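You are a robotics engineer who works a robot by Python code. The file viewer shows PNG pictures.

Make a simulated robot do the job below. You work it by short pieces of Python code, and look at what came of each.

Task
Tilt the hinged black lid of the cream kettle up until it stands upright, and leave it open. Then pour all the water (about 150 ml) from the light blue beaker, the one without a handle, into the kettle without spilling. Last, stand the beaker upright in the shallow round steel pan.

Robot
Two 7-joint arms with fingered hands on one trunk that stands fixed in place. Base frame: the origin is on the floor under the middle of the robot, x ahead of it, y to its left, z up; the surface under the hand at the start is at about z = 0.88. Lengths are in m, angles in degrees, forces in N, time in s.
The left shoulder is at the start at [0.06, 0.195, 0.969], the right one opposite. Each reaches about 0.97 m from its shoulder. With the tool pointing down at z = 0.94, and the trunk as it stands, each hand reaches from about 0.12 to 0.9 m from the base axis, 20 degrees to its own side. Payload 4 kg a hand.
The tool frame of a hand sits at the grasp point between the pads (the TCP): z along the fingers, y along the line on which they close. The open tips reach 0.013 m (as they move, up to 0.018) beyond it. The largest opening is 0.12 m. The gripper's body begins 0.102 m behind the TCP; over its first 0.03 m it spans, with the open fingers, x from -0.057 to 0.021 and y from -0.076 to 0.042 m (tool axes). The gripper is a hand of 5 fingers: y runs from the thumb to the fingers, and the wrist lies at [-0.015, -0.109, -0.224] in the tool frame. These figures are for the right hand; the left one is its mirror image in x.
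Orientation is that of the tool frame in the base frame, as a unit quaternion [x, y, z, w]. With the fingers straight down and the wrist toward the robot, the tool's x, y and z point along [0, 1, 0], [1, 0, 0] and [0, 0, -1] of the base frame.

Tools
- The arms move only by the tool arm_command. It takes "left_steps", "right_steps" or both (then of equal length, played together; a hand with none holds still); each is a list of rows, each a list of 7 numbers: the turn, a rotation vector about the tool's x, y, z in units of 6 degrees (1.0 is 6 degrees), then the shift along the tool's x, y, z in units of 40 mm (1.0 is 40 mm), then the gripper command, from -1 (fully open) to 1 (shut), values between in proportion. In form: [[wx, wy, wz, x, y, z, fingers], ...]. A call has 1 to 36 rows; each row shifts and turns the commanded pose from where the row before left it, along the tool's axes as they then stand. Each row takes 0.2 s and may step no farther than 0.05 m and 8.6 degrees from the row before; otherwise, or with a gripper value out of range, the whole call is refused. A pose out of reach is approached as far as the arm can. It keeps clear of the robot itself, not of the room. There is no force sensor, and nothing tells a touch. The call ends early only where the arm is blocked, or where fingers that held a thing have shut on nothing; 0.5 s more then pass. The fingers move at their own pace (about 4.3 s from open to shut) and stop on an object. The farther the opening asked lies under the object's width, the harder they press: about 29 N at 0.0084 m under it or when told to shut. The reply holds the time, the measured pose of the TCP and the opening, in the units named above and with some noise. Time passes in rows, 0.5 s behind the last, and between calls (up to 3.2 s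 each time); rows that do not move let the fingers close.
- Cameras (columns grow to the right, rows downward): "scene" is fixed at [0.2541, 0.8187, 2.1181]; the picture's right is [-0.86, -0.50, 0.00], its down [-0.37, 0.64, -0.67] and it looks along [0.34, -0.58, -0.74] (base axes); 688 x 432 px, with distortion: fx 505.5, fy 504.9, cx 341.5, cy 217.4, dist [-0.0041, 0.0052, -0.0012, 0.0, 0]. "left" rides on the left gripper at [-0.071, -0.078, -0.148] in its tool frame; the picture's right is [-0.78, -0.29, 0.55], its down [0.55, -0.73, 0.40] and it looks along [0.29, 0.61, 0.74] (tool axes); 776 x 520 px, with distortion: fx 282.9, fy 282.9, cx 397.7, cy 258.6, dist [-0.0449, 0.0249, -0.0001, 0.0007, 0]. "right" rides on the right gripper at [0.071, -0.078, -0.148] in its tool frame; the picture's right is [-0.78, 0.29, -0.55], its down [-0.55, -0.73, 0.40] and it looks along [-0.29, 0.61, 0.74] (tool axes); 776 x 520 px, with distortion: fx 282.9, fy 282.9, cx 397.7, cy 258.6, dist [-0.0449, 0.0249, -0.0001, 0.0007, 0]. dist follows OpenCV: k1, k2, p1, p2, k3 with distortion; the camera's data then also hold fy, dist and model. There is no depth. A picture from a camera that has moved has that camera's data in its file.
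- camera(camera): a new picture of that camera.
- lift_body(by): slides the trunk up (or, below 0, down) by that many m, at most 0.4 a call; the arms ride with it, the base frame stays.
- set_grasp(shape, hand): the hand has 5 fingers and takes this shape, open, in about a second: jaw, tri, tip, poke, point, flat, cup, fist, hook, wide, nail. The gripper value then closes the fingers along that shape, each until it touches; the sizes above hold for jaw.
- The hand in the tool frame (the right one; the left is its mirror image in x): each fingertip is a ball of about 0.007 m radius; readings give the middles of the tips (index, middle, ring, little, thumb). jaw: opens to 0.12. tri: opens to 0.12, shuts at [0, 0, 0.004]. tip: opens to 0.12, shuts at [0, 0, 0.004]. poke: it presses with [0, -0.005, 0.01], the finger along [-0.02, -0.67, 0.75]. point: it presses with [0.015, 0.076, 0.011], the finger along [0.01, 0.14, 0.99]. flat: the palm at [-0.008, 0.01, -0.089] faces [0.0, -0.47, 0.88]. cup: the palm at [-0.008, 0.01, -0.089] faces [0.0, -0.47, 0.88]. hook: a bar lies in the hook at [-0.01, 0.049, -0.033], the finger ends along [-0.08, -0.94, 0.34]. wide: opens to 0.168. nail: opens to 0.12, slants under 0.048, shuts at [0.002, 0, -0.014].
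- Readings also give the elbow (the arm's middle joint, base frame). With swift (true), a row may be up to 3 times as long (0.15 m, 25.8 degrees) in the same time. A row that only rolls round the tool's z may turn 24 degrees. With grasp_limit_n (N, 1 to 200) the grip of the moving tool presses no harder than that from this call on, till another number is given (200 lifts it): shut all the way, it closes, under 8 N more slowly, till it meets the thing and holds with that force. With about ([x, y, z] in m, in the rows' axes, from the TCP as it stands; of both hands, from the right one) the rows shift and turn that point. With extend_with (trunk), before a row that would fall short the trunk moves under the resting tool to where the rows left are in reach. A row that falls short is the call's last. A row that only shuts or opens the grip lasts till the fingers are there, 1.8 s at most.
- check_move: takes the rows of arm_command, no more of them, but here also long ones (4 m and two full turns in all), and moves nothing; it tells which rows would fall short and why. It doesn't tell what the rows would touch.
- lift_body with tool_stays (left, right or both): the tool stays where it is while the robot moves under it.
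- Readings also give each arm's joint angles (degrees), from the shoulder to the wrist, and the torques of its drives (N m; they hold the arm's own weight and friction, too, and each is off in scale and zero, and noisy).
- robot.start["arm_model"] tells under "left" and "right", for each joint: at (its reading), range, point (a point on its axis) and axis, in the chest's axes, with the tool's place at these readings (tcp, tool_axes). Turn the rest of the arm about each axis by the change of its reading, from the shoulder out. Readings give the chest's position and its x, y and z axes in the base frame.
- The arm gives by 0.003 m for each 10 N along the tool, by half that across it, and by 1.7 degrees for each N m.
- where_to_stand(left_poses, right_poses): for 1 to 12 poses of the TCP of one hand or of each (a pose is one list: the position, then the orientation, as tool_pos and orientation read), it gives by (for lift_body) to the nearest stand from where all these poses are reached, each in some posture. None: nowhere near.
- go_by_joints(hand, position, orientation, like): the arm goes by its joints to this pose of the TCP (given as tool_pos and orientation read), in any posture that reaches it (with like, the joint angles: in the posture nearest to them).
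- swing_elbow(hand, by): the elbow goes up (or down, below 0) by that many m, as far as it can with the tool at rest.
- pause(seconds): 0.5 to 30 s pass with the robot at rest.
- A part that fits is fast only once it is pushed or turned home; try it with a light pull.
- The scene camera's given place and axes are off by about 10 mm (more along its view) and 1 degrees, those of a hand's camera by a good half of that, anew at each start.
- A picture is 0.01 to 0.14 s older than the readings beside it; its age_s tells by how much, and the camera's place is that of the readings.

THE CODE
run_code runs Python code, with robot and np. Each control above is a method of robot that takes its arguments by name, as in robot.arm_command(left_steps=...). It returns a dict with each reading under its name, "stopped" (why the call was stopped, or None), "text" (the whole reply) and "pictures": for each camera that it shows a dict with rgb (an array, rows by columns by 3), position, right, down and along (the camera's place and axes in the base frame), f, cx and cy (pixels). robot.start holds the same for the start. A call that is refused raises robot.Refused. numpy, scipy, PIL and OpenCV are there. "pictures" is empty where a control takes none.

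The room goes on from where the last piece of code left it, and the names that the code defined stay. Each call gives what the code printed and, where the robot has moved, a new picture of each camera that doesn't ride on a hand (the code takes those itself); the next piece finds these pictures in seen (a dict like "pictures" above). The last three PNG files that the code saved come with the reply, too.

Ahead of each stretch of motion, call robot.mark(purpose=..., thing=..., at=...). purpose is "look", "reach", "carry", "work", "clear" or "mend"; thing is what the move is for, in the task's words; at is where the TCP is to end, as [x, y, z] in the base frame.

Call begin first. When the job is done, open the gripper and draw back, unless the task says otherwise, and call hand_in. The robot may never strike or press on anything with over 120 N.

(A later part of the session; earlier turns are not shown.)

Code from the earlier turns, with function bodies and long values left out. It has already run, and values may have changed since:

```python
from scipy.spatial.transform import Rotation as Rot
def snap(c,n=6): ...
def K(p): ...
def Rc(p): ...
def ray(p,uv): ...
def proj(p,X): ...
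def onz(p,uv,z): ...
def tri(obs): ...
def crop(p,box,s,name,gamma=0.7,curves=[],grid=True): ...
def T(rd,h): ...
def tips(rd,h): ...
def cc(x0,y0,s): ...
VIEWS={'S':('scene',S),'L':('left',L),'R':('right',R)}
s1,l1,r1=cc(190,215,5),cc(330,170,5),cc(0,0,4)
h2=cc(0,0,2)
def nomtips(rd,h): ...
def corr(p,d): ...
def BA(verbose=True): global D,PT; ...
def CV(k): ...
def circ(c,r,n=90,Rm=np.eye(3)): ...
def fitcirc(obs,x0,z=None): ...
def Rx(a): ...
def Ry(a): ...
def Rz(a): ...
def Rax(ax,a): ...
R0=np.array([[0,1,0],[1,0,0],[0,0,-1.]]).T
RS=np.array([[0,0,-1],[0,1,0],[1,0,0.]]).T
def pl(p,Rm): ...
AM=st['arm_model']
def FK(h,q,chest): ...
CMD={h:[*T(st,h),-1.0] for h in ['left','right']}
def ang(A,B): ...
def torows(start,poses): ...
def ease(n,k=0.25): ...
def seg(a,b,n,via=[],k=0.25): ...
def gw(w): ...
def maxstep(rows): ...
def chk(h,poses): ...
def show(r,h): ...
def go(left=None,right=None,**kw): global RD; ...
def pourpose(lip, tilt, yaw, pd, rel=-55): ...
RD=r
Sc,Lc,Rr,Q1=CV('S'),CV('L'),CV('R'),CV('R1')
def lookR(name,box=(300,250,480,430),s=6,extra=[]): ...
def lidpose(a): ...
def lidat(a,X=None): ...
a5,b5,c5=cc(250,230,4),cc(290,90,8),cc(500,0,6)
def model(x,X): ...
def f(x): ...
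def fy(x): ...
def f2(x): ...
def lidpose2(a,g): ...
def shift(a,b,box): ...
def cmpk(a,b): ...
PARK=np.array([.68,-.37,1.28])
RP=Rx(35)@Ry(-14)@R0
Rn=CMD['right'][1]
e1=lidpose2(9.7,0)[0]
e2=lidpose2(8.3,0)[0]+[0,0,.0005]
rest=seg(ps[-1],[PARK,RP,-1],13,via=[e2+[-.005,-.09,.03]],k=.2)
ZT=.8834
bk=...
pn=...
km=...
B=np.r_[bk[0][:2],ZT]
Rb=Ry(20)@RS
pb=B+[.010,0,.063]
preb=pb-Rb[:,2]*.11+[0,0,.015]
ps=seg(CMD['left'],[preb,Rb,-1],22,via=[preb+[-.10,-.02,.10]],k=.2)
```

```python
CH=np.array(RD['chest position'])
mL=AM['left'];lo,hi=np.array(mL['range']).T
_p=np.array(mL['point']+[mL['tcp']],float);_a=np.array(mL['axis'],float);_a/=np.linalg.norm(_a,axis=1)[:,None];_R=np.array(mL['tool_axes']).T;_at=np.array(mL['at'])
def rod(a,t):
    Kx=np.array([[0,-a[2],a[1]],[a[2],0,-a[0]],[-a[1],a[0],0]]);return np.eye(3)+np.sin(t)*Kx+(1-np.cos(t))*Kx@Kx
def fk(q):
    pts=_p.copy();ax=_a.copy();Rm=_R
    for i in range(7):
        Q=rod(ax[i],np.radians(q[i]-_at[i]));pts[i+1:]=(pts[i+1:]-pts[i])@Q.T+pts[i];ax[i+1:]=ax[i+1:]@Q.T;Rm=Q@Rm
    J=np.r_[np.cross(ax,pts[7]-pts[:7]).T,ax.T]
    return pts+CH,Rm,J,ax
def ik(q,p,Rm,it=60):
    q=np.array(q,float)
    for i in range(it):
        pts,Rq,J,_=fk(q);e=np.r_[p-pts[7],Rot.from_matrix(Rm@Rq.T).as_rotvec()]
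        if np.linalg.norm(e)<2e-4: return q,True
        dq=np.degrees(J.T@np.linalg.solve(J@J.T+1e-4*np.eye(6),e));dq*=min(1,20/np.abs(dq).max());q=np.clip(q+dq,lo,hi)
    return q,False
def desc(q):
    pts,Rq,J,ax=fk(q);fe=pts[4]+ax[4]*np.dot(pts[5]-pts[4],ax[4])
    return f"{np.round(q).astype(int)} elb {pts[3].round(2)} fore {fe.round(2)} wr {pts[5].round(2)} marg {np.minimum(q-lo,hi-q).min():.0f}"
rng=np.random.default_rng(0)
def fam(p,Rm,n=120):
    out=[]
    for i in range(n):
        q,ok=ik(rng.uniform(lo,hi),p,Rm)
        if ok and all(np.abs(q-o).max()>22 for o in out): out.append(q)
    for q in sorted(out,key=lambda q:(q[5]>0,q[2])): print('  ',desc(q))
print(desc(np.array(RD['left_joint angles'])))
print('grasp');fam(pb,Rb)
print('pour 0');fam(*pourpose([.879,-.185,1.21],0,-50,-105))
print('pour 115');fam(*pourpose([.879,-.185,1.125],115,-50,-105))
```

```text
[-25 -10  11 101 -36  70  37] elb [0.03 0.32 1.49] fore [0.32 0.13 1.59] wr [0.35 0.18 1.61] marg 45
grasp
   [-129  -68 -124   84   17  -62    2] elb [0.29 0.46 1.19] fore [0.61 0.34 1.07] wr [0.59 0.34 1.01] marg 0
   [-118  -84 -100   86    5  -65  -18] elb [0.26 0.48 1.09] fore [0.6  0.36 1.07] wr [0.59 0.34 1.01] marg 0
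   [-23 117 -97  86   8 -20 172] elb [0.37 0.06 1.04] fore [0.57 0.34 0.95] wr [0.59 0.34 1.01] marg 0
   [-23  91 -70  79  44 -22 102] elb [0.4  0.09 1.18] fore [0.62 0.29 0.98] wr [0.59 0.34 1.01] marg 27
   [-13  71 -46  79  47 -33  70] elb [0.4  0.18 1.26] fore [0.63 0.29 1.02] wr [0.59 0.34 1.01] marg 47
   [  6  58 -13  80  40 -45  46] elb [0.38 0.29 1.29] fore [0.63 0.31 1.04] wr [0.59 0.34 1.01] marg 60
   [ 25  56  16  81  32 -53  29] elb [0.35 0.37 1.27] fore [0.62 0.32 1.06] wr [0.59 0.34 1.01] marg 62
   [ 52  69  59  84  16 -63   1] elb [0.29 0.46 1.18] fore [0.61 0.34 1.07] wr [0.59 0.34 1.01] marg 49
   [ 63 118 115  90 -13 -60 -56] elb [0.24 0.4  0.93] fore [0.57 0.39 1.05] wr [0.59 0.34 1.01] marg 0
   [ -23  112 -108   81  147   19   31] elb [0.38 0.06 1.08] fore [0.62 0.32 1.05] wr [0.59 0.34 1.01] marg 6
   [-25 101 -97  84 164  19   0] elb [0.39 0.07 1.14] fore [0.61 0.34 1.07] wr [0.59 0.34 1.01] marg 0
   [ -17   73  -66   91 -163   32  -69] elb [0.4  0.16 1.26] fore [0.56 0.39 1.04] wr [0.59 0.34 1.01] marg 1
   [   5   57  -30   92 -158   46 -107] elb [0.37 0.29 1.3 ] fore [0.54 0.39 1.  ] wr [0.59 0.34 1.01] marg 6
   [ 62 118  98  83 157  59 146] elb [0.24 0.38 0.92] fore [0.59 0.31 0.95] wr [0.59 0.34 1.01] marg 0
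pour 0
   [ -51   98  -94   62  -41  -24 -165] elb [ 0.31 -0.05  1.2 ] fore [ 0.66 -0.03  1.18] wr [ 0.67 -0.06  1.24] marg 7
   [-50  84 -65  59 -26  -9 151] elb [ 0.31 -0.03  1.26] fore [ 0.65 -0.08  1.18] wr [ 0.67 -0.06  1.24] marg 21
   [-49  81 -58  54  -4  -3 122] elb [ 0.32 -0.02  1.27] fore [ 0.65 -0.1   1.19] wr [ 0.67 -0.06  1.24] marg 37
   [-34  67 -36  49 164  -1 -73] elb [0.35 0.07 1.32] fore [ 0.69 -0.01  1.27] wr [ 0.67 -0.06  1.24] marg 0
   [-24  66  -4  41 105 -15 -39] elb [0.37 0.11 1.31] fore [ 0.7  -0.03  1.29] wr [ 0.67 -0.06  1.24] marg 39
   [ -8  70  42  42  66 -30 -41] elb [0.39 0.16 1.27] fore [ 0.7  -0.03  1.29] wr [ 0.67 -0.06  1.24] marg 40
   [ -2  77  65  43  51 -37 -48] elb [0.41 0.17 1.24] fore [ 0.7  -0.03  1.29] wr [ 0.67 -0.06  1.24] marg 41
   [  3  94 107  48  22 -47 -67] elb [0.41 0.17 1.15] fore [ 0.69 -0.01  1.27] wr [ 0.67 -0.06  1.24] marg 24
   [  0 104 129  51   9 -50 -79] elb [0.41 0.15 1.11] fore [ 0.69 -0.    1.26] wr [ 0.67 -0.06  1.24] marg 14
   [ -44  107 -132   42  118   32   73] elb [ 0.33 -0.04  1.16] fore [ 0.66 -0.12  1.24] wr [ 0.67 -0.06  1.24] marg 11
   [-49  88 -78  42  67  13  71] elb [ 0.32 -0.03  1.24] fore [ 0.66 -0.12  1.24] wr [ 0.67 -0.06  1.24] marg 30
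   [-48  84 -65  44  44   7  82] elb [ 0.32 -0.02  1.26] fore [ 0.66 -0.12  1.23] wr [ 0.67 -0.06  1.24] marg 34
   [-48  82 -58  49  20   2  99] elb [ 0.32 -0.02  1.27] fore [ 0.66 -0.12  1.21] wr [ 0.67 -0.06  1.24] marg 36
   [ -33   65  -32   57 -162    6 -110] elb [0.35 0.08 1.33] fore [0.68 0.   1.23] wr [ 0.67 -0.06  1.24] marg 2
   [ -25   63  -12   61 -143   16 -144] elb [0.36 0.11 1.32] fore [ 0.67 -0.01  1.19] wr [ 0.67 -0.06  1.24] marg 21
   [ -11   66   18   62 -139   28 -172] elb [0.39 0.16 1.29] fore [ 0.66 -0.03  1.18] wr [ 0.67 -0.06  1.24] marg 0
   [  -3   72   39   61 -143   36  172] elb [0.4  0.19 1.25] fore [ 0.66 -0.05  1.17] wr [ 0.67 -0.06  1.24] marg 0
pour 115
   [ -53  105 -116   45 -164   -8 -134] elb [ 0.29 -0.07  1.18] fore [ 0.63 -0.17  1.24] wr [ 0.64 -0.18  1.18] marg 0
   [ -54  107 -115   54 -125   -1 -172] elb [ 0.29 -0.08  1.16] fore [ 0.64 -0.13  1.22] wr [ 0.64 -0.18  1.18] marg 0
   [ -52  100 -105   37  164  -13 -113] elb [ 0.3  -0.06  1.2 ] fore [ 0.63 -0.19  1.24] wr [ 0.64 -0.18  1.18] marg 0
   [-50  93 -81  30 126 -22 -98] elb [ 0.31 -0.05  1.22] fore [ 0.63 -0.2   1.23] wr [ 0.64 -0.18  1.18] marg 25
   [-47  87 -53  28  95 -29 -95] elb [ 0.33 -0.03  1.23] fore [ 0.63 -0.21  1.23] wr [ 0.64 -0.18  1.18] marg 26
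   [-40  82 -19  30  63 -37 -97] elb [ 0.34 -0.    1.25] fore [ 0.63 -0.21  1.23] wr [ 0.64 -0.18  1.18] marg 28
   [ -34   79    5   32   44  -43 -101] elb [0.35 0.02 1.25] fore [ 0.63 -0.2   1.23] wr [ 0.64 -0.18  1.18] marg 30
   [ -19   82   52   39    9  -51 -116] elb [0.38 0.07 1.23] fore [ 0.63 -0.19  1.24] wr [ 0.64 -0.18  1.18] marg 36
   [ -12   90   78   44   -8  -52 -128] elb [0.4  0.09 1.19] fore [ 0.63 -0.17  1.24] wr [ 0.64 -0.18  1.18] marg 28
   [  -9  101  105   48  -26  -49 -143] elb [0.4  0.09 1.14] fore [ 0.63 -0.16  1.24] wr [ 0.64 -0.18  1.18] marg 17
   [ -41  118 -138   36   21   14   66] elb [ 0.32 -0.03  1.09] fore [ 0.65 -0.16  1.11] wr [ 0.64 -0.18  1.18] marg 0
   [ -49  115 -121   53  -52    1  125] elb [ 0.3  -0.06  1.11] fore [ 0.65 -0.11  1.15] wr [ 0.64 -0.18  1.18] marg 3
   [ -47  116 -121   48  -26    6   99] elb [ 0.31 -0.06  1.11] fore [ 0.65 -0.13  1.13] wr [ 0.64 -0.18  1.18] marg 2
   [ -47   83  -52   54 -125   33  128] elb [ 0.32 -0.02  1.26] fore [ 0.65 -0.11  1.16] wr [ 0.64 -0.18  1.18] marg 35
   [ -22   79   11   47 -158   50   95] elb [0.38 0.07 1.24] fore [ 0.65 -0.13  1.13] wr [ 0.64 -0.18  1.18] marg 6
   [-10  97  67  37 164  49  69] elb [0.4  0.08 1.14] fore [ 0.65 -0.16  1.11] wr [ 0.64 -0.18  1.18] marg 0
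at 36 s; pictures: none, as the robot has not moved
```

```python
q0=np.array(RD['left_joint angles'])
qg,ok=ik([15,56,0,80,36,-49,37],pb,Rb);qp,ok=ik(qg,preb,Rb);print(ok,desc(qg));print(desc(qp))
jp=[]
for s in ease(24,.2):
    q=q0+(qp-q0)*s;pts,Rq,_,_=fk(q);jp.append([pts[7]+(1-s)*(CMD['left'][0]-fk(q0)[0][7]),Rq,-1]);print(pts[7].round(3),Rq[:,2].round(2),desc(q))
CMD['left'][0]=np.array(RD['left_tool_pos'])
chk('left',jp+[[pb,Rb,-1]])
```

```text
True [ 15  56   0  80  36 -49  38] elb [0.36 0.33 1.29] fore [0.63 0.31 1.05] wr [0.59 0.34 1.01] marg 62
[ 15  39  -1 107  32 -57  45] elb [0.3  0.34 1.37] fore [0.52 0.31 1.09] wr [0.48 0.34 1.06] marg 40
[0.461 0.167 1.387] [-0.   -0.01 -1.  ] [-25 -10  11 101 -35  70  37] elb [0.04 0.32 1.49] fore [0.32 0.13 1.59] wr [0.35 0.18 1.61] marg 45
[0.469 0.161 1.38 ] [-0.   -0.04 -1.  ] [-24  -9  11 101 -34  67  37] elb [0.04 0.32 1.49] fore [0.33 0.13 1.58] wr [0.36 0.18 1.6 ] marg 46
[0.482 0.15  1.37 ] [-0.   -0.09 -1.  ] [-23  -8  11 102 -33  64  37] elb [0.05 0.31 1.49] fore [0.34 0.13 1.57] wr [0.37 0.19 1.59] marg 45
[0.501 0.137 1.356] [ 0.   -0.15 -0.99] [-22  -6  10 102 -30  59  38] elb [0.06 0.31 1.49] fore [0.36 0.13 1.56] wr [0.39 0.19 1.57] marg 45
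[0.524 0.122 1.339] [ 0.01 -0.24 -0.97] [-20  -4  10 102 -27  53  38] elb [0.07 0.31 1.49] fore [0.38 0.14 1.54] wr [0.41 0.19 1.55] marg 45
[0.549 0.109 1.321] [ 0.02 -0.34 -0.94] [-18  -1   9 102 -23  46  38] elb [0.09 0.3  1.5 ] fore [0.4  0.14 1.52] wr [0.44 0.2  1.53] marg 45
[0.573 0.1   1.305] [ 0.04 -0.43 -0.9 ] [-16   2   8 103 -20  40  39] elb [0.1  0.3  1.49] fore [0.43 0.15 1.5 ] wr [0.46 0.2  1.5 ] marg 44
[0.598 0.094 1.288] [ 0.07 -0.51 -0.86] [-14   4   8 103 -16  33  39] elb [0.12 0.3  1.49] fore [0.45 0.15 1.47] wr [0.47 0.21 1.47] marg 44
[0.622 0.094 1.272] [ 0.11 -0.58 -0.81] [-12   7   7 103 -13  27  40] elb [0.14 0.29 1.49] fore [0.46 0.16 1.45] wr [0.49 0.22 1.44] marg 44
[0.646 0.098 1.257] [ 0.17 -0.64 -0.75] [ -9   9   6 103  -9  20  40] elb [0.15 0.29 1.49] fore [0.48 0.17 1.42] wr [0.5  0.23 1.41] marg 44
[0.67  0.107 1.24 ] [ 0.23 -0.69 -0.69] [ -7  12   6 104  -6  13  41] elb [0.17 0.29 1.48] fore [0.49 0.18 1.4 ] wr [0.51 0.24 1.38] marg 43
[0.692 0.122 1.223] [ 0.31 -0.72 -0.63] [ -5  14   5 104  -2   7  41] elb [0.18 0.29 1.48] fore [0.51 0.19 1.37] wr [0.52 0.25 1.35] marg 43
[0.713 0.142 1.204] [ 0.39 -0.72 -0.57] [ -3  17   5 104   1   0  42] elb [0.2  0.3  1.47] fore [0.52 0.2  1.34] wr [0.53 0.26 1.32] marg 43
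[0.73  0.166 1.184] [ 0.48 -0.71 -0.51] [ -1  20   4 105   5  -7  42] elb [0.21 0.3  1.46] fore [0.53 0.21 1.31] wr [0.53 0.27 1.29] marg 42
[0.744 0.196 1.163] [ 0.57 -0.68 -0.47] [  1  22   3 105   8 -13  42] elb [0.23 0.3  1.45] fore [0.53 0.22 1.29] wr [0.53 0.28 1.26] marg 42
[0.754 0.23  1.14 ] [ 0.66 -0.62 -0.43] [  3  25   3 105  12 -20  43] elb [0.24 0.31 1.44] fore [0.54 0.24 1.26] wr [0.53 0.29 1.22] marg 42
[0.758 0.266 1.116] [ 0.74 -0.54 -0.39] [  5  27   2 106  15 -26  43] elb [0.25 0.31 1.43] fore [0.54 0.25 1.23] wr [0.52 0.3  1.19] marg 41
[0.757 0.306 1.09 ] [ 0.81 -0.45 -0.37] [  7  30   2 106  19 -33  44] elb [0.27 0.32 1.42] fore [0.54 0.26 1.2 ] wr [0.52 0.31 1.16] marg 41
[0.749 0.347 1.065] [ 0.87 -0.34 -0.35] [  9  32   1 106  22 -40  44] elb [0.28 0.32 1.41] fore [0.54 0.28 1.17] wr [0.51 0.32 1.13] marg 41
[0.736 0.385 1.04 ] [ 0.91 -0.22 -0.35] [ 11  35   0 106  26 -46  45] elb [0.29 0.33 1.39] fore [0.53 0.29 1.14] wr [0.5  0.33 1.11] marg 41
[0.722 0.415 1.022] [ 0.93 -0.13 -0.34] [ 13  37   0 107  28 -51  45] elb [0.29 0.33 1.38] fore [0.53 0.3  1.12] wr [0.49 0.34 1.09] marg 40
[0.709 0.436 1.009] [ 0.94 -0.06 -0.34] [ 14  38   0 107  30 -54  45] elb [0.3  0.34 1.38] fore [0.53 0.3  1.11] wr [0.49 0.34 1.07] marg 40
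[0.701 0.448 1.002] [ 0.94 -0.01 -0.34] [ 15  39  -1 107  31 -56  45] elb [0.3  0.34 1.37] fore [0.53 0.3  1.1 ] wr [0.48 0.34 1.06] marg 40
[0.698 0.452 0.999] [ 0.94 -0.   -0.34] [ 15  39  -1 107  32 -57  45] elb [0.3  0.34 1.37] fore [0.52 0.31 1.09] wr [0.48 0.34 1.06] marg 40
25 (np.float64(0.116), np.float64(7.76)) every row is in reach
left fingertips at the last pose, as now bent (base frame): [[0.806, 0.519, 0.95], [0.8, 0.519, 0.934], [0.79, 0.52, 0.92], [0.768, 0.521, 0.912], [0.801, 0.385, 0.946]]
at 38 s; pictures: scene
```

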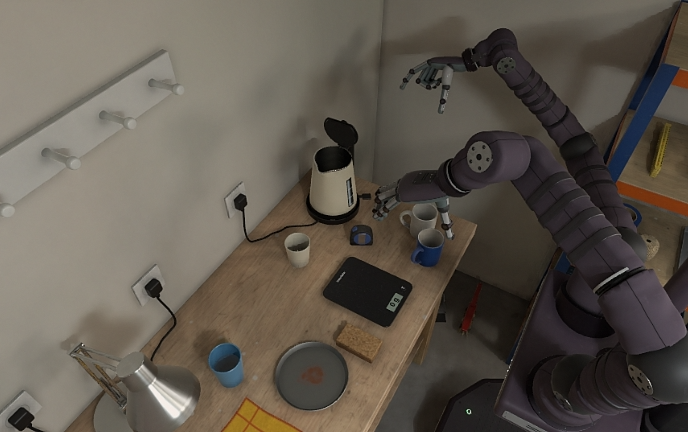

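```python
base=seg(CMD['left'],[preb,Rb,-1],24,via=[[.60,.31,1.16]],k=.2)
for w in [0,.3]:
    ps=[[(1-w)*a[0]+w*b[0],b[1],-1] for a,b in zip(base,jp)];ps[-1]=[preb,Rb,-1]
    q=q0.copy()
    for i,a in enumerate(ps):
        q,ok=ik(q,a[0],a[1])
        if i%3==2: print(ok,a[0].round(2),desc(q))
    chk('left',ps+[[pb,Rb,-1]])
```

```text
True [0.47 0.18 1.37] [-24 -11   7 103 -31  64  33] elb [0.03 0.32 1.49] fore [0.34 0.16 1.57] wr [0.37 0.22 1.59] marg 44
True [0.51 0.22 1.31] [-21 -10  -7 106 -14  48  20] elb [0.04 0.33 1.49] fore [0.38 0.25 1.52] wr [0.4  0.31 1.51] marg 41
True [0.55 0.27 1.24] [-20  -4 -24 105  16  37  -2] elb [0.07 0.33 1.49] fore [0.43 0.34 1.45] wr [0.42 0.39 1.41] marg 42
True [0.59 0.31 1.18] [-11   6 -35 104  59  36 -32] elb [0.13 0.32 1.48] fore [0.45 0.43 1.36] wr [0.42 0.44 1.3 ] marg 43
True [0.63 0.35 1.12] [  2  16 -35 107  99  37 -57] elb [0.18 0.33 1.46] fore [0.44 0.48 1.26] wr [0.41 0.44 1.21] marg 40
True [0.66 0.4  1.06] [  5  25 -37 114 141  43 -81] elb [0.24 0.33 1.43] fore [0.42 0.47 1.16] wr [0.42 0.41 1.13] marg 23
False [0.69 0.44 1.01] [-31  69 -83 115 164  46 -43] elb [0.36 0.11 1.32] fore [0.46 0.4  1.13] wr [0.45 0.36 1.08] marg 0
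True [0.7  0.45 1.  ] [-35  98 -98 110 164  35  -5] elb [0.37 0.02 1.18] fore [0.5  0.35 1.12] wr [0.48 0.34 1.06] marg 0
25 (np.float64(0.116), np.float64(7.76)) every row is in reach
left fingertips at the last pose, as now bent (base frame): [[0.806, 0.519, 0.95], [0.8, 0.519, 0.934], [0.79, 0.52, 0.92], [0.768, 0.521, 0.912], [0.801, 0.385, 0.945]]
True [0.48 0.17 1.37] [-24 -10   8 103 -32  64  34] elb [0.04 0.32 1.49] fore [0.34 0.15 1.57] wr [0.37 0.21 1.59] marg 44
True [0.52 0.19 1.31] [-21  -8  -3 106 -16  47  26] elb [0.05 0.32 1.49] fore [0.39 0.21 1.52] wr [0.41 0.28 1.51] marg 41
True [0.57 0.21 1.25] [-18  -2 -15 106  11  33   8] elb [0.09 0.32 1.49] fore [0.44 0.28 1.45] wr [0.44 0.34 1.42] marg 41
True [0.62 0.25 1.19] [ -8   7 -21 104  53  27 -22] elb [0.14 0.32 1.48] fore [0.47 0.36 1.37] wr [0.45 0.38 1.32] marg 43
True [0.66 0.31 1.13] [  8  16 -19 106 101  27 -58] elb [0.19 0.34 1.46] fore [0.47 0.43 1.27] wr [0.45 0.39 1.22] marg 41
True [0.69 0.37 1.07] [ 10  25 -25 112 149  39 -90] elb [0.24 0.34 1.43] fore [0.44 0.44 1.16] wr [0.45 0.38 1.14] marg 15
False [0.7  0.43 1.02] [-33  75 -87 113 164  44 -34] elb [0.37 0.08 1.29] fore [0.47 0.38 1.14] wr [0.47 0.35 1.08] marg 0
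True [0.7  0.45 1.  ] [-35  98 -98 110 164  35  -5] elb [0.37 0.02 1.18] fore [0.5  0.35 1.12] wr [0.48 0.34 1.06] marg 0
25 (np.float64(0.116), np.float64(7.76)) every row is in reach
left fingertips at the last pose, as now bent (base frame): [[0.806, 0.519, 0.95], [0.801, 0.519, 0.934], [0.79, 0.52, 0.92], [0.768, 0.521, 0.912], [0.801, 0.385, 0.946]]
at 41 s; pictures: scene
```

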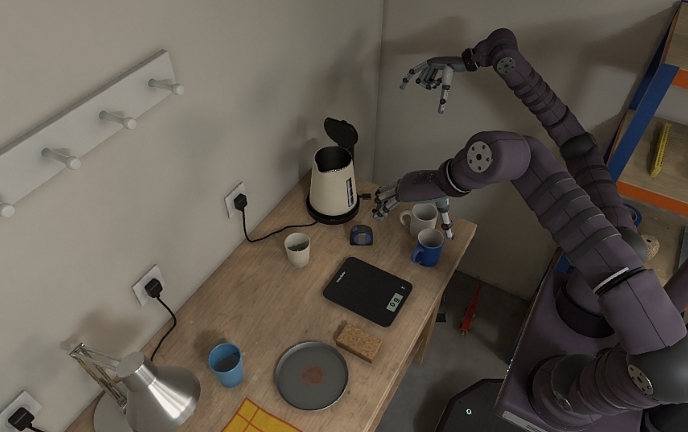

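```python
N=26
base=seg(CMD['left'],[preb,Rb,-1],N,via=[[.64,.33,1.16]],k=.2)
off0=CMD['left'][0]-fk(q0)[0][7]
ps=[];qs=[]
for a,s in zip(base,ease(N,.2)):
    ql=q0+(qp-q0)*s;q=ql.copy()
    for it in range(20):
        pts,Rq,J,_=fk(q);q[[0,1,3]]+=np.degrees(np.linalg.solve(J[:3][:,[0,1,3]],a[0]-(1-s)*off0-pts[7]))*.7
    ps.append([a[0],fk(q)[1],-1]);qs.append(q)
ps[-1]=[preb,Rb,-1]
q=q0.copy()
for i,a in enumerate(ps):
    q,ok=ik(q,a[0],a[1])
    if i%2==1: print(ok,a[0].round(2),a[1][:,2].round(2),qs[i].round(),desc(q))
APP=ps
chk('left',ps+[[pb,Rb,-1]])
for sg in (1,-1): chk('left',ps+[[preb,Rb@Rax([0,.603,.798],sg*a),-1] for a in range(25,251,25)])
```

```text
True [0.47 0.17 1.38] [-0.   -0.03 -1.  ] [-23. -10.  11. 102. -35.  68.  37.] [-24 -10  10 102 -35  68  37] elb [0.03 0.32 1.49] fore [0.33 0.14 1.58] wr [0.36 0.19 1.6 ] marg 45
True [0.49 0.19 1.36] [ 0.01 -0.13 -0.99] [-17. -11.  10. 104. -31.  61.  37.] [-22 -11   6 104 -32  61  38] elb [0.03 0.32 1.49] fore [0.35 0.17 1.56] wr [0.37 0.23 1.58] marg 43
True [0.52 0.22 1.32] [ 0.05 -0.28 -0.96] [ -8. -10.   9. 108. -25.  49.  38.] [-18 -10   0 108 -28  50  41] elb [0.04 0.32 1.49] fore [0.37 0.21 1.52] wr [0.39 0.28 1.53] marg 39
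True [0.55 0.25 1.27] [ 0.14 -0.42 -0.9 ] [  1.  -9.   8. 111. -18.  37.  39.] [-15  -9  -6 112 -23  38  43] elb [0.04 0.32 1.49] fore [0.39 0.26 1.47] wr [0.41 0.32 1.47] marg 35
True [0.57 0.28 1.23] [ 0.25 -0.52 -0.82] [  8.  -6.   7. 114. -12.  25.  40.] [-12  -6 -11 115 -17  25  45] elb [0.06 0.32 1.49] fore [0.41 0.29 1.42] wr [0.42 0.35 1.41] marg 32
True [0.6  0.31 1.2 ] [ 0.38 -0.57 -0.73] [ 13.  -2.   6. 116.  -5.  13.  41.] [ -9  -2 -16 117  -9  12  44] elb [0.09 0.32 1.49] fore [0.42 0.31 1.37] wr [0.42 0.38 1.35] marg 30
True [0.62 0.33 1.16] [ 0.52 -0.57 -0.64] [ 16.   3.   5. 118.   1.   1.  41.] [  5   4  -7 115  17   3  26] elb [0.12 0.32 1.48] fore [0.44 0.34 1.33] wr [0.42 0.39 1.3 ] marg 32
True [0.64 0.36 1.12] [ 0.65 -0.52 -0.56] [ 17.   9.   4. 118.   8. -12.  42.] [ 45  11  32 114  33  -8  13] elb [0.14 0.36 1.46] fore [0.46 0.36 1.29] wr [0.43 0.39 1.24] marg 33
True [0.66 0.39 1.09] [ 0.76 -0.43 -0.49] [ 18.  16.   2. 118.  14. -24.  43.] [ 51  19  39 115  30 -23  19] elb [0.17 0.39 1.43] fore [0.47 0.36 1.24] wr [0.43 0.39 1.19] marg 32
True [0.68 0.41 1.05] [ 0.85 -0.29 -0.43] [ 17.  24.   1. 115.  21. -36.  44.] [ 51  27  40 114  29 -38  21] elb [0.2  0.42 1.4 ] fore [0.48 0.35 1.19] wr [0.45 0.37 1.15] marg 33
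True [0.69 0.43 1.02] [ 0.91 -0.14 -0.39] [ 16.  32.   0. 112.  27. -47.  45.] [ 49  35  39 111  28 -53  23] elb [0.23 0.43 1.36] fore [0.5  0.33 1.15] wr [0.46 0.36 1.1 ] marg 36
True [0.7  0.45 1.  ] [ 0.93 -0.04 -0.35] [ 15.  37.  -0. 108.  30. -54.  45.] [ 47  41  38 109  27 -61  24] elb [0.25 0.44 1.33] fore [0.51 0.32 1.12] wr [0.48 0.35 1.07] marg 38
True [0.7  0.45 1.  ] [ 0.94  0.   -0.34] [ 15.  39.  -1. 107.  32. -57.  45.] [ 46  43  38 108  26 -64  24] elb [0.26 0.44 1.32] fore [0.52 0.32 1.11] wr [0.48 0.34 1.06] marg 39
27 (np.float64(0.116), np.float64(6.18)) every row is in reach
left fingertips at the last pose, as now bent (base frame): [[0.807, 0.519, 0.95], [0.801, 0.519, 0.934], [0.79, 0.52, 0.92], [0.768, 0.521, 0.912], [0.802, 0.385, 0.945]]
36 (np.float64(0.0302), np.float64(25.0)) every row is in reach
left fingertips at the last pose, as now bent (base frame): [[0.719, 0.469, 0.938], [0.73, 0.457, 0.94], [0.738, 0.441, 0.939], [0.736, 0.418, 0.934], [0.674, 0.444, 1.061]]
36 (np.float64(0.0302), np.float64(25.0)) left hand would fall short: row 36 (row 36: joint 2, 7 at its end (1 is at the shoulder); short by 0.001 m and 13.0 degrees; another posture of the arm reaches the last pose; with extend_with the robot looks for a place from which the rows are in reach)
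left fingertips at the last pose, as now bent (base frame): [[0.758, 0.461, 1.024], [0.751, 0.473, 1.033], [0.743, 0.483, 1.046], [0.733, 0.483, 1.067], [0.639, 0.443, 0.965]]
at 43 s; pictures: scene
```

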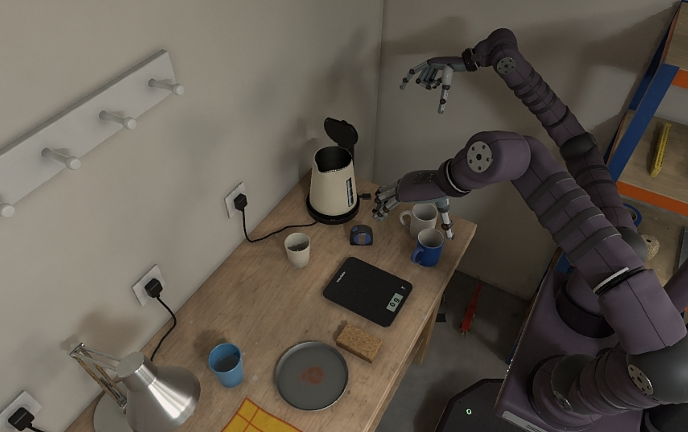

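```python
robot.mark(purpose='reach',thing='light blue beaker',at=pb.tolist())
go(left=APP)
def lookL(name,extra=[],sbox=(150,200,450,432),ss=4,right=False):
    VIEWS[name]=('left',snap('left'));VIEWS['S'+name]=('scene',snap('scene'))
    crop(CV(name),(0,0,776,520),2,'a.png',0.7,[tips(RD,'left')]+extra)
    crop(CV('S'+name),sbox,ss,'b.png',0.7,[tips(RD,'left')]+extra)
    if right:
        VIEWS['R'+name]=('right',snap('right'));crop(CV('R'+name),right,1200//(right[2]-right[0]),'c.png',0.7,[tips(RD,'left')]+extra)
    print(desc(np.array(RD['left_joint angles'])))
lookL('L1',[circ(B+[0,0,.0997],.0389),circ(B,.031)])
```

```text
left pos [0.6957 0.4513 0.9982] err [-0.0023 -0.0003 -0.0008] 0.33 w 0.1197 q [36.6, 39.6, 25.7, 108.0, 28.6, -62.0, 31.7] elb [0.2713, 0.4078, 1.3484] tq [-7.02, -20.34, 6.38, -4.01, -1.0, -0.99, -0.04] chest [0.0019, -0.0, 1.1585] t 49.6
[ 37  40  26 108  29 -62  32] elb [0.27 0.41 1.35] fore [0.52 0.32 1.11] wr [0.48 0.34 1.06] marg 39
at 52 s; pictures: scene, a.png, b.png
```

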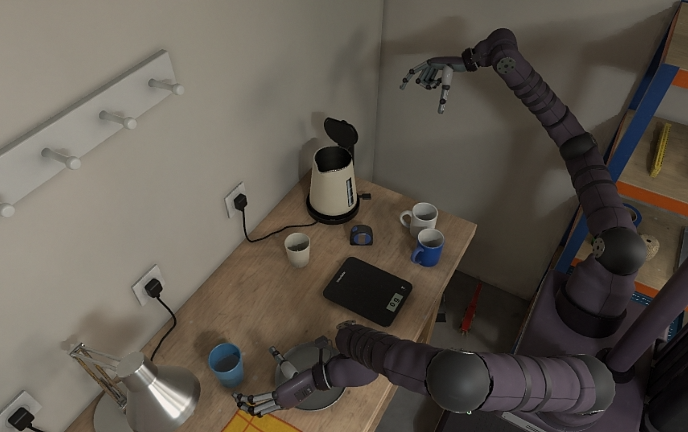

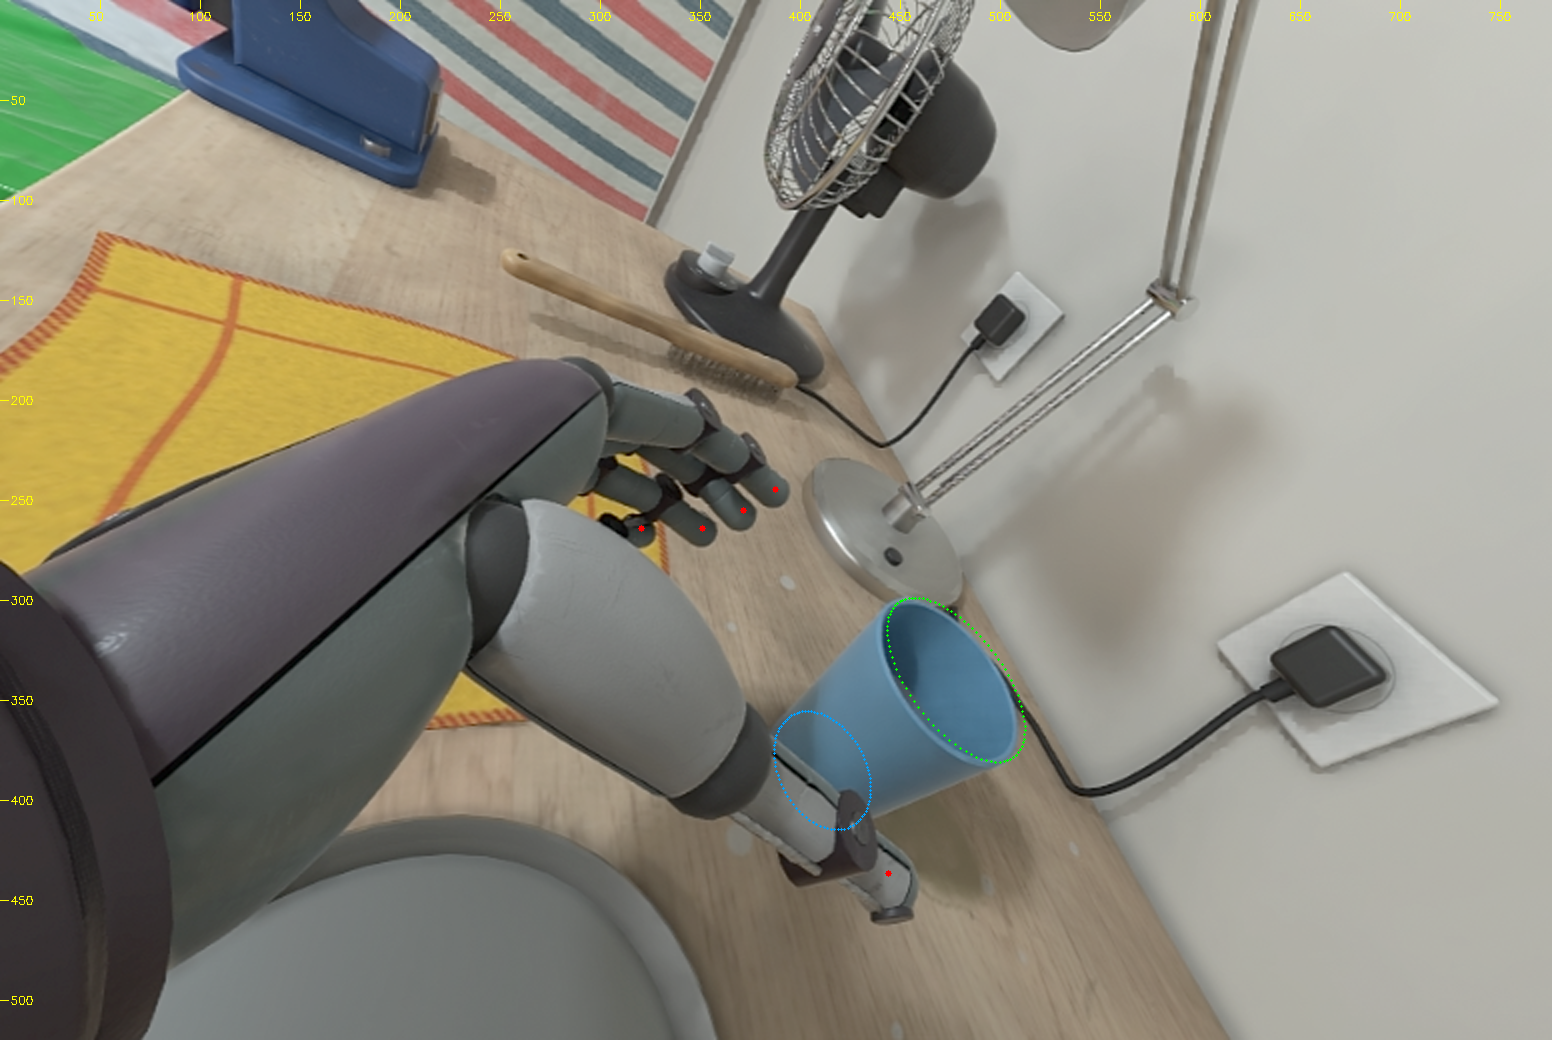

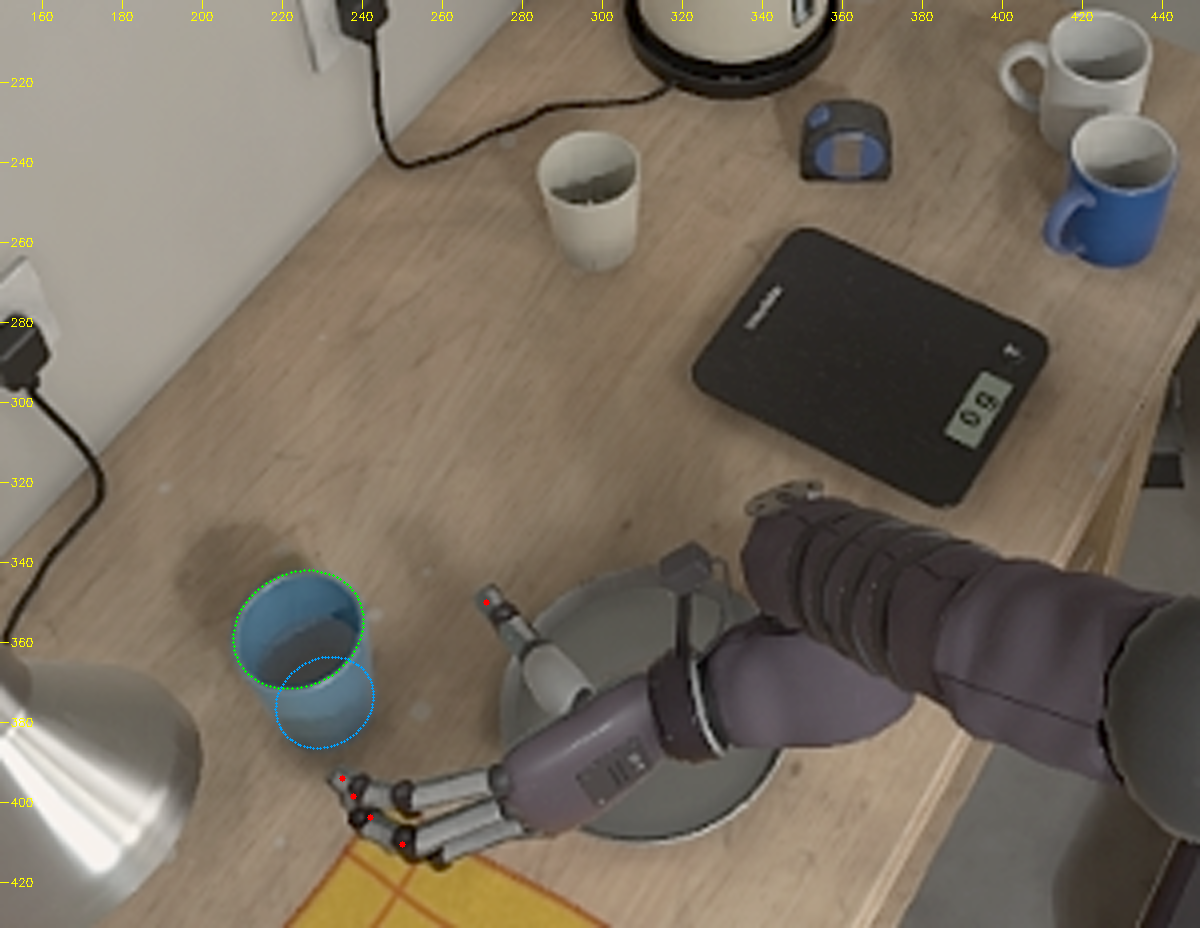

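```python
print('t1 check',proj(CV('L1'),PT['t1'])[0]-h2(738,843))
CMD['left'][0]=CMD['left'][0]+[-.0012,0,-.0004]
go(left=seg(CMD['left'],[pb,Rb,-1],9,k=.35))
lookL('L2',[circ(B+[0,0,.0997],.0389),circ(B,.031)],sbox=(180,300,340,432),ss=7)
print(tips(RD,'left')-B)
```

```text
t1 check [ 2.9092 -4.2298]
left pos [0.8    0.4504 0.9458] err [-0.0014 -0.0012 -0.0006] 0.49 w 0.1197 q [31.0, 56.0, 24.0, 82.7, 29.5, -55.6, 24.4] elb [0.3354, 0.3917, 1.2654] tq [-8.95, -23.1, 6.31, -5.14, -1.14, -0.74, -0.09] chest [0.0024, -0.0, 1.1585] t 55.7
[ 31  56  24  83  30 -56  24] elb [0.34 0.39 1.27] fore [0.62 0.32 1.06] wr [0.58 0.34 1.01] marg 59
[[ 0.015   0.0649  0.066 ]
 [ 0.0093  0.0657  0.0508]
 [-0.0009  0.0666  0.0353]
 [-0.024   0.0676  0.0277]
 [ 0.0111 -0.0676  0.0617]]
at 58 s; pictures: scene, a.png, b.png
```

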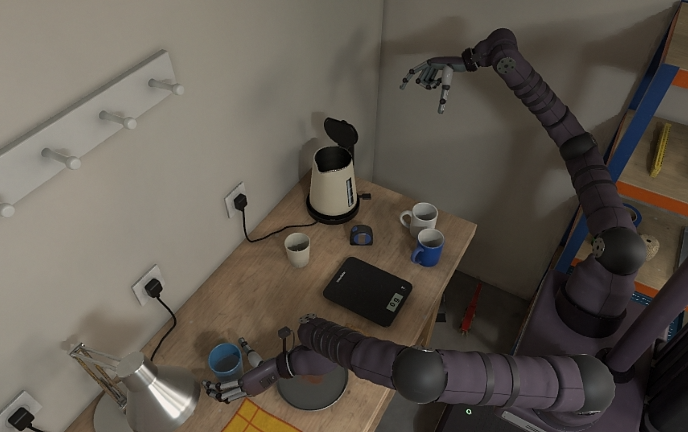

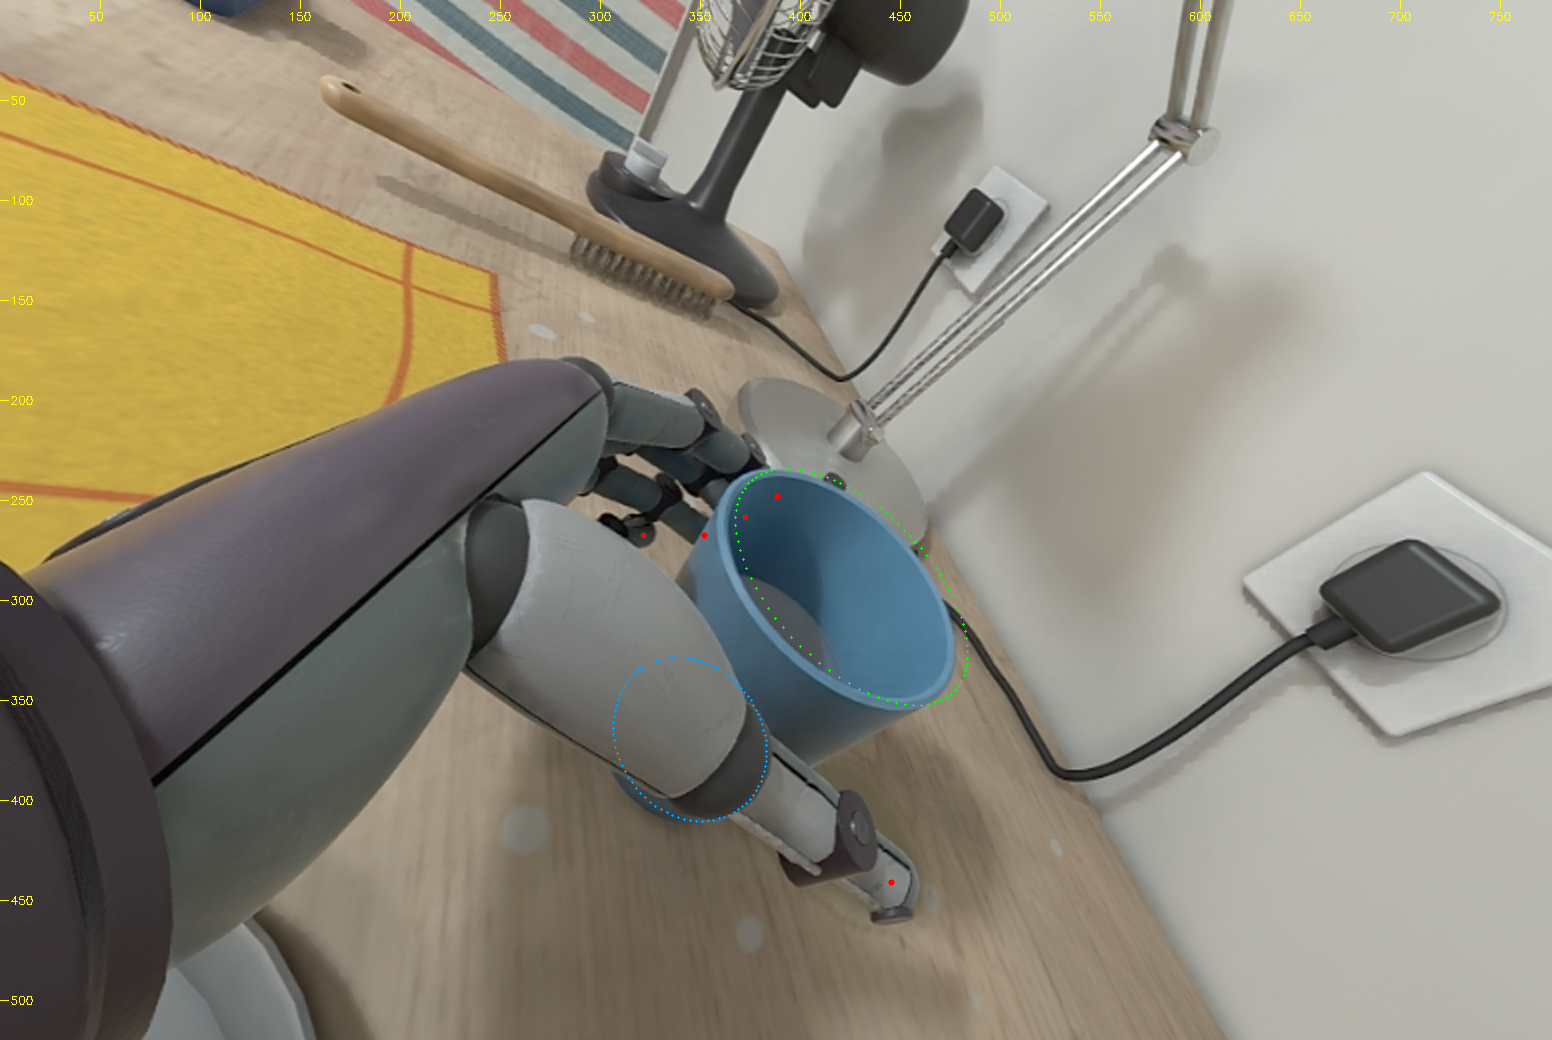

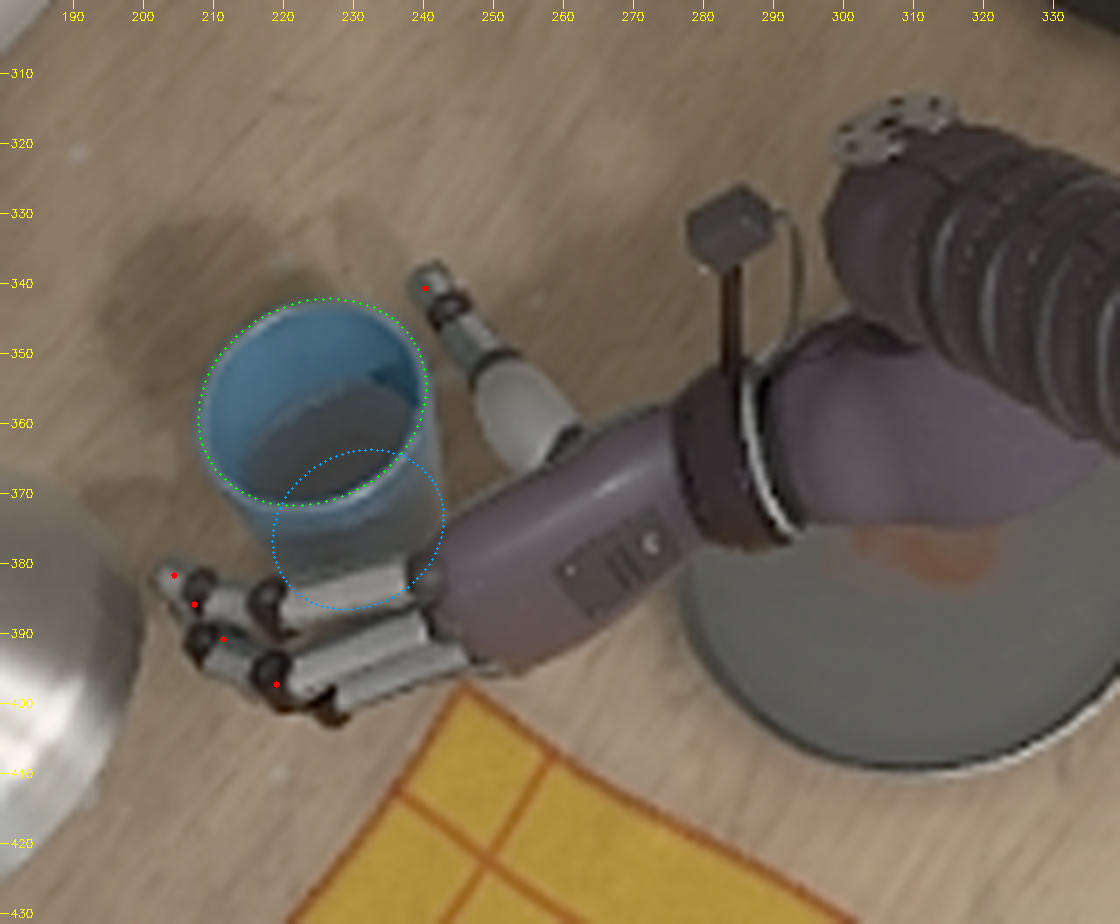

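```python
gb=gw(.05)
go(left=[[pb+[0,.001,0],Rb,gw(.11)],[pb+[0,.001,0],Rb,gb],[pb+[0,.001,0],Rb,gb]],grasp_limit_n=18)
lookL('L3',[circ(B+[0,0,.0997],.0389),circ(B,.031)],sbox=(180,300,340,432),ss=7)
print(tips(RD,'left')-B,RD['left_fingertips']);RD3=RD
crop(CV('L3'),(290,215,500,425),5,'c.png',0.7)
for i in range(4):
    r=robot.camera(camera='left');print(r['pictures']['left']['position'],r['pictures']['left']['along'],r.get('left_tool_pos'))
```

```text
left pos [0.8005 0.4535 0.9457] err [-0.0009  0.0009 -0.0007] 0.37 w 0.0649 q [31.1, 56.1, 24.0, 82.4, 29.4, -55.4, 24.3] elb [0.3354, 0.3917, 1.2654] tq [-8.12, -22.89, 6.42, -4.75, -1.13, -0.78, 0.02] chest [0.0023, -0.0, 1.1585] t 61.5
[ 31  56  24  82  29 -55  24] elb [0.34 0.39 1.27] fore [0.62 0.32 1.06] wr [0.58 0.34 1.01] marg 60
[[ 0.016   0.0418  0.0666]
 [ 0.0094  0.0431  0.0505]
 [-0.0008  0.0422  0.0359]
 [-0.0197  0.0396  0.0269]
 [ 0.0132 -0.0349  0.0618]] [[-0.0066, 0.0399, 0.005], [0.0108, 0.0413, 0.0044], [0.028, 0.0405, -0.0001], [0.043, 0.0379, -0.0147], [-0.0008, -0.0368, 0.004]]
[0.6855 0.3756 1.0626] [ 0.5902  0.6125 -0.526 ] None
[0.6855 0.3756 1.0626] [ 0.5902  0.6125 -0.526 ] None
[0.6855 0.3756 1.0626] [ 0.5902  0.6125 -0.5259] None
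[0.6856 0.3756 1.0626] [ 0.5902  0.6125 -0.5259] None
at 66 s; pictures: scene, a.png, b.png, c.png
```

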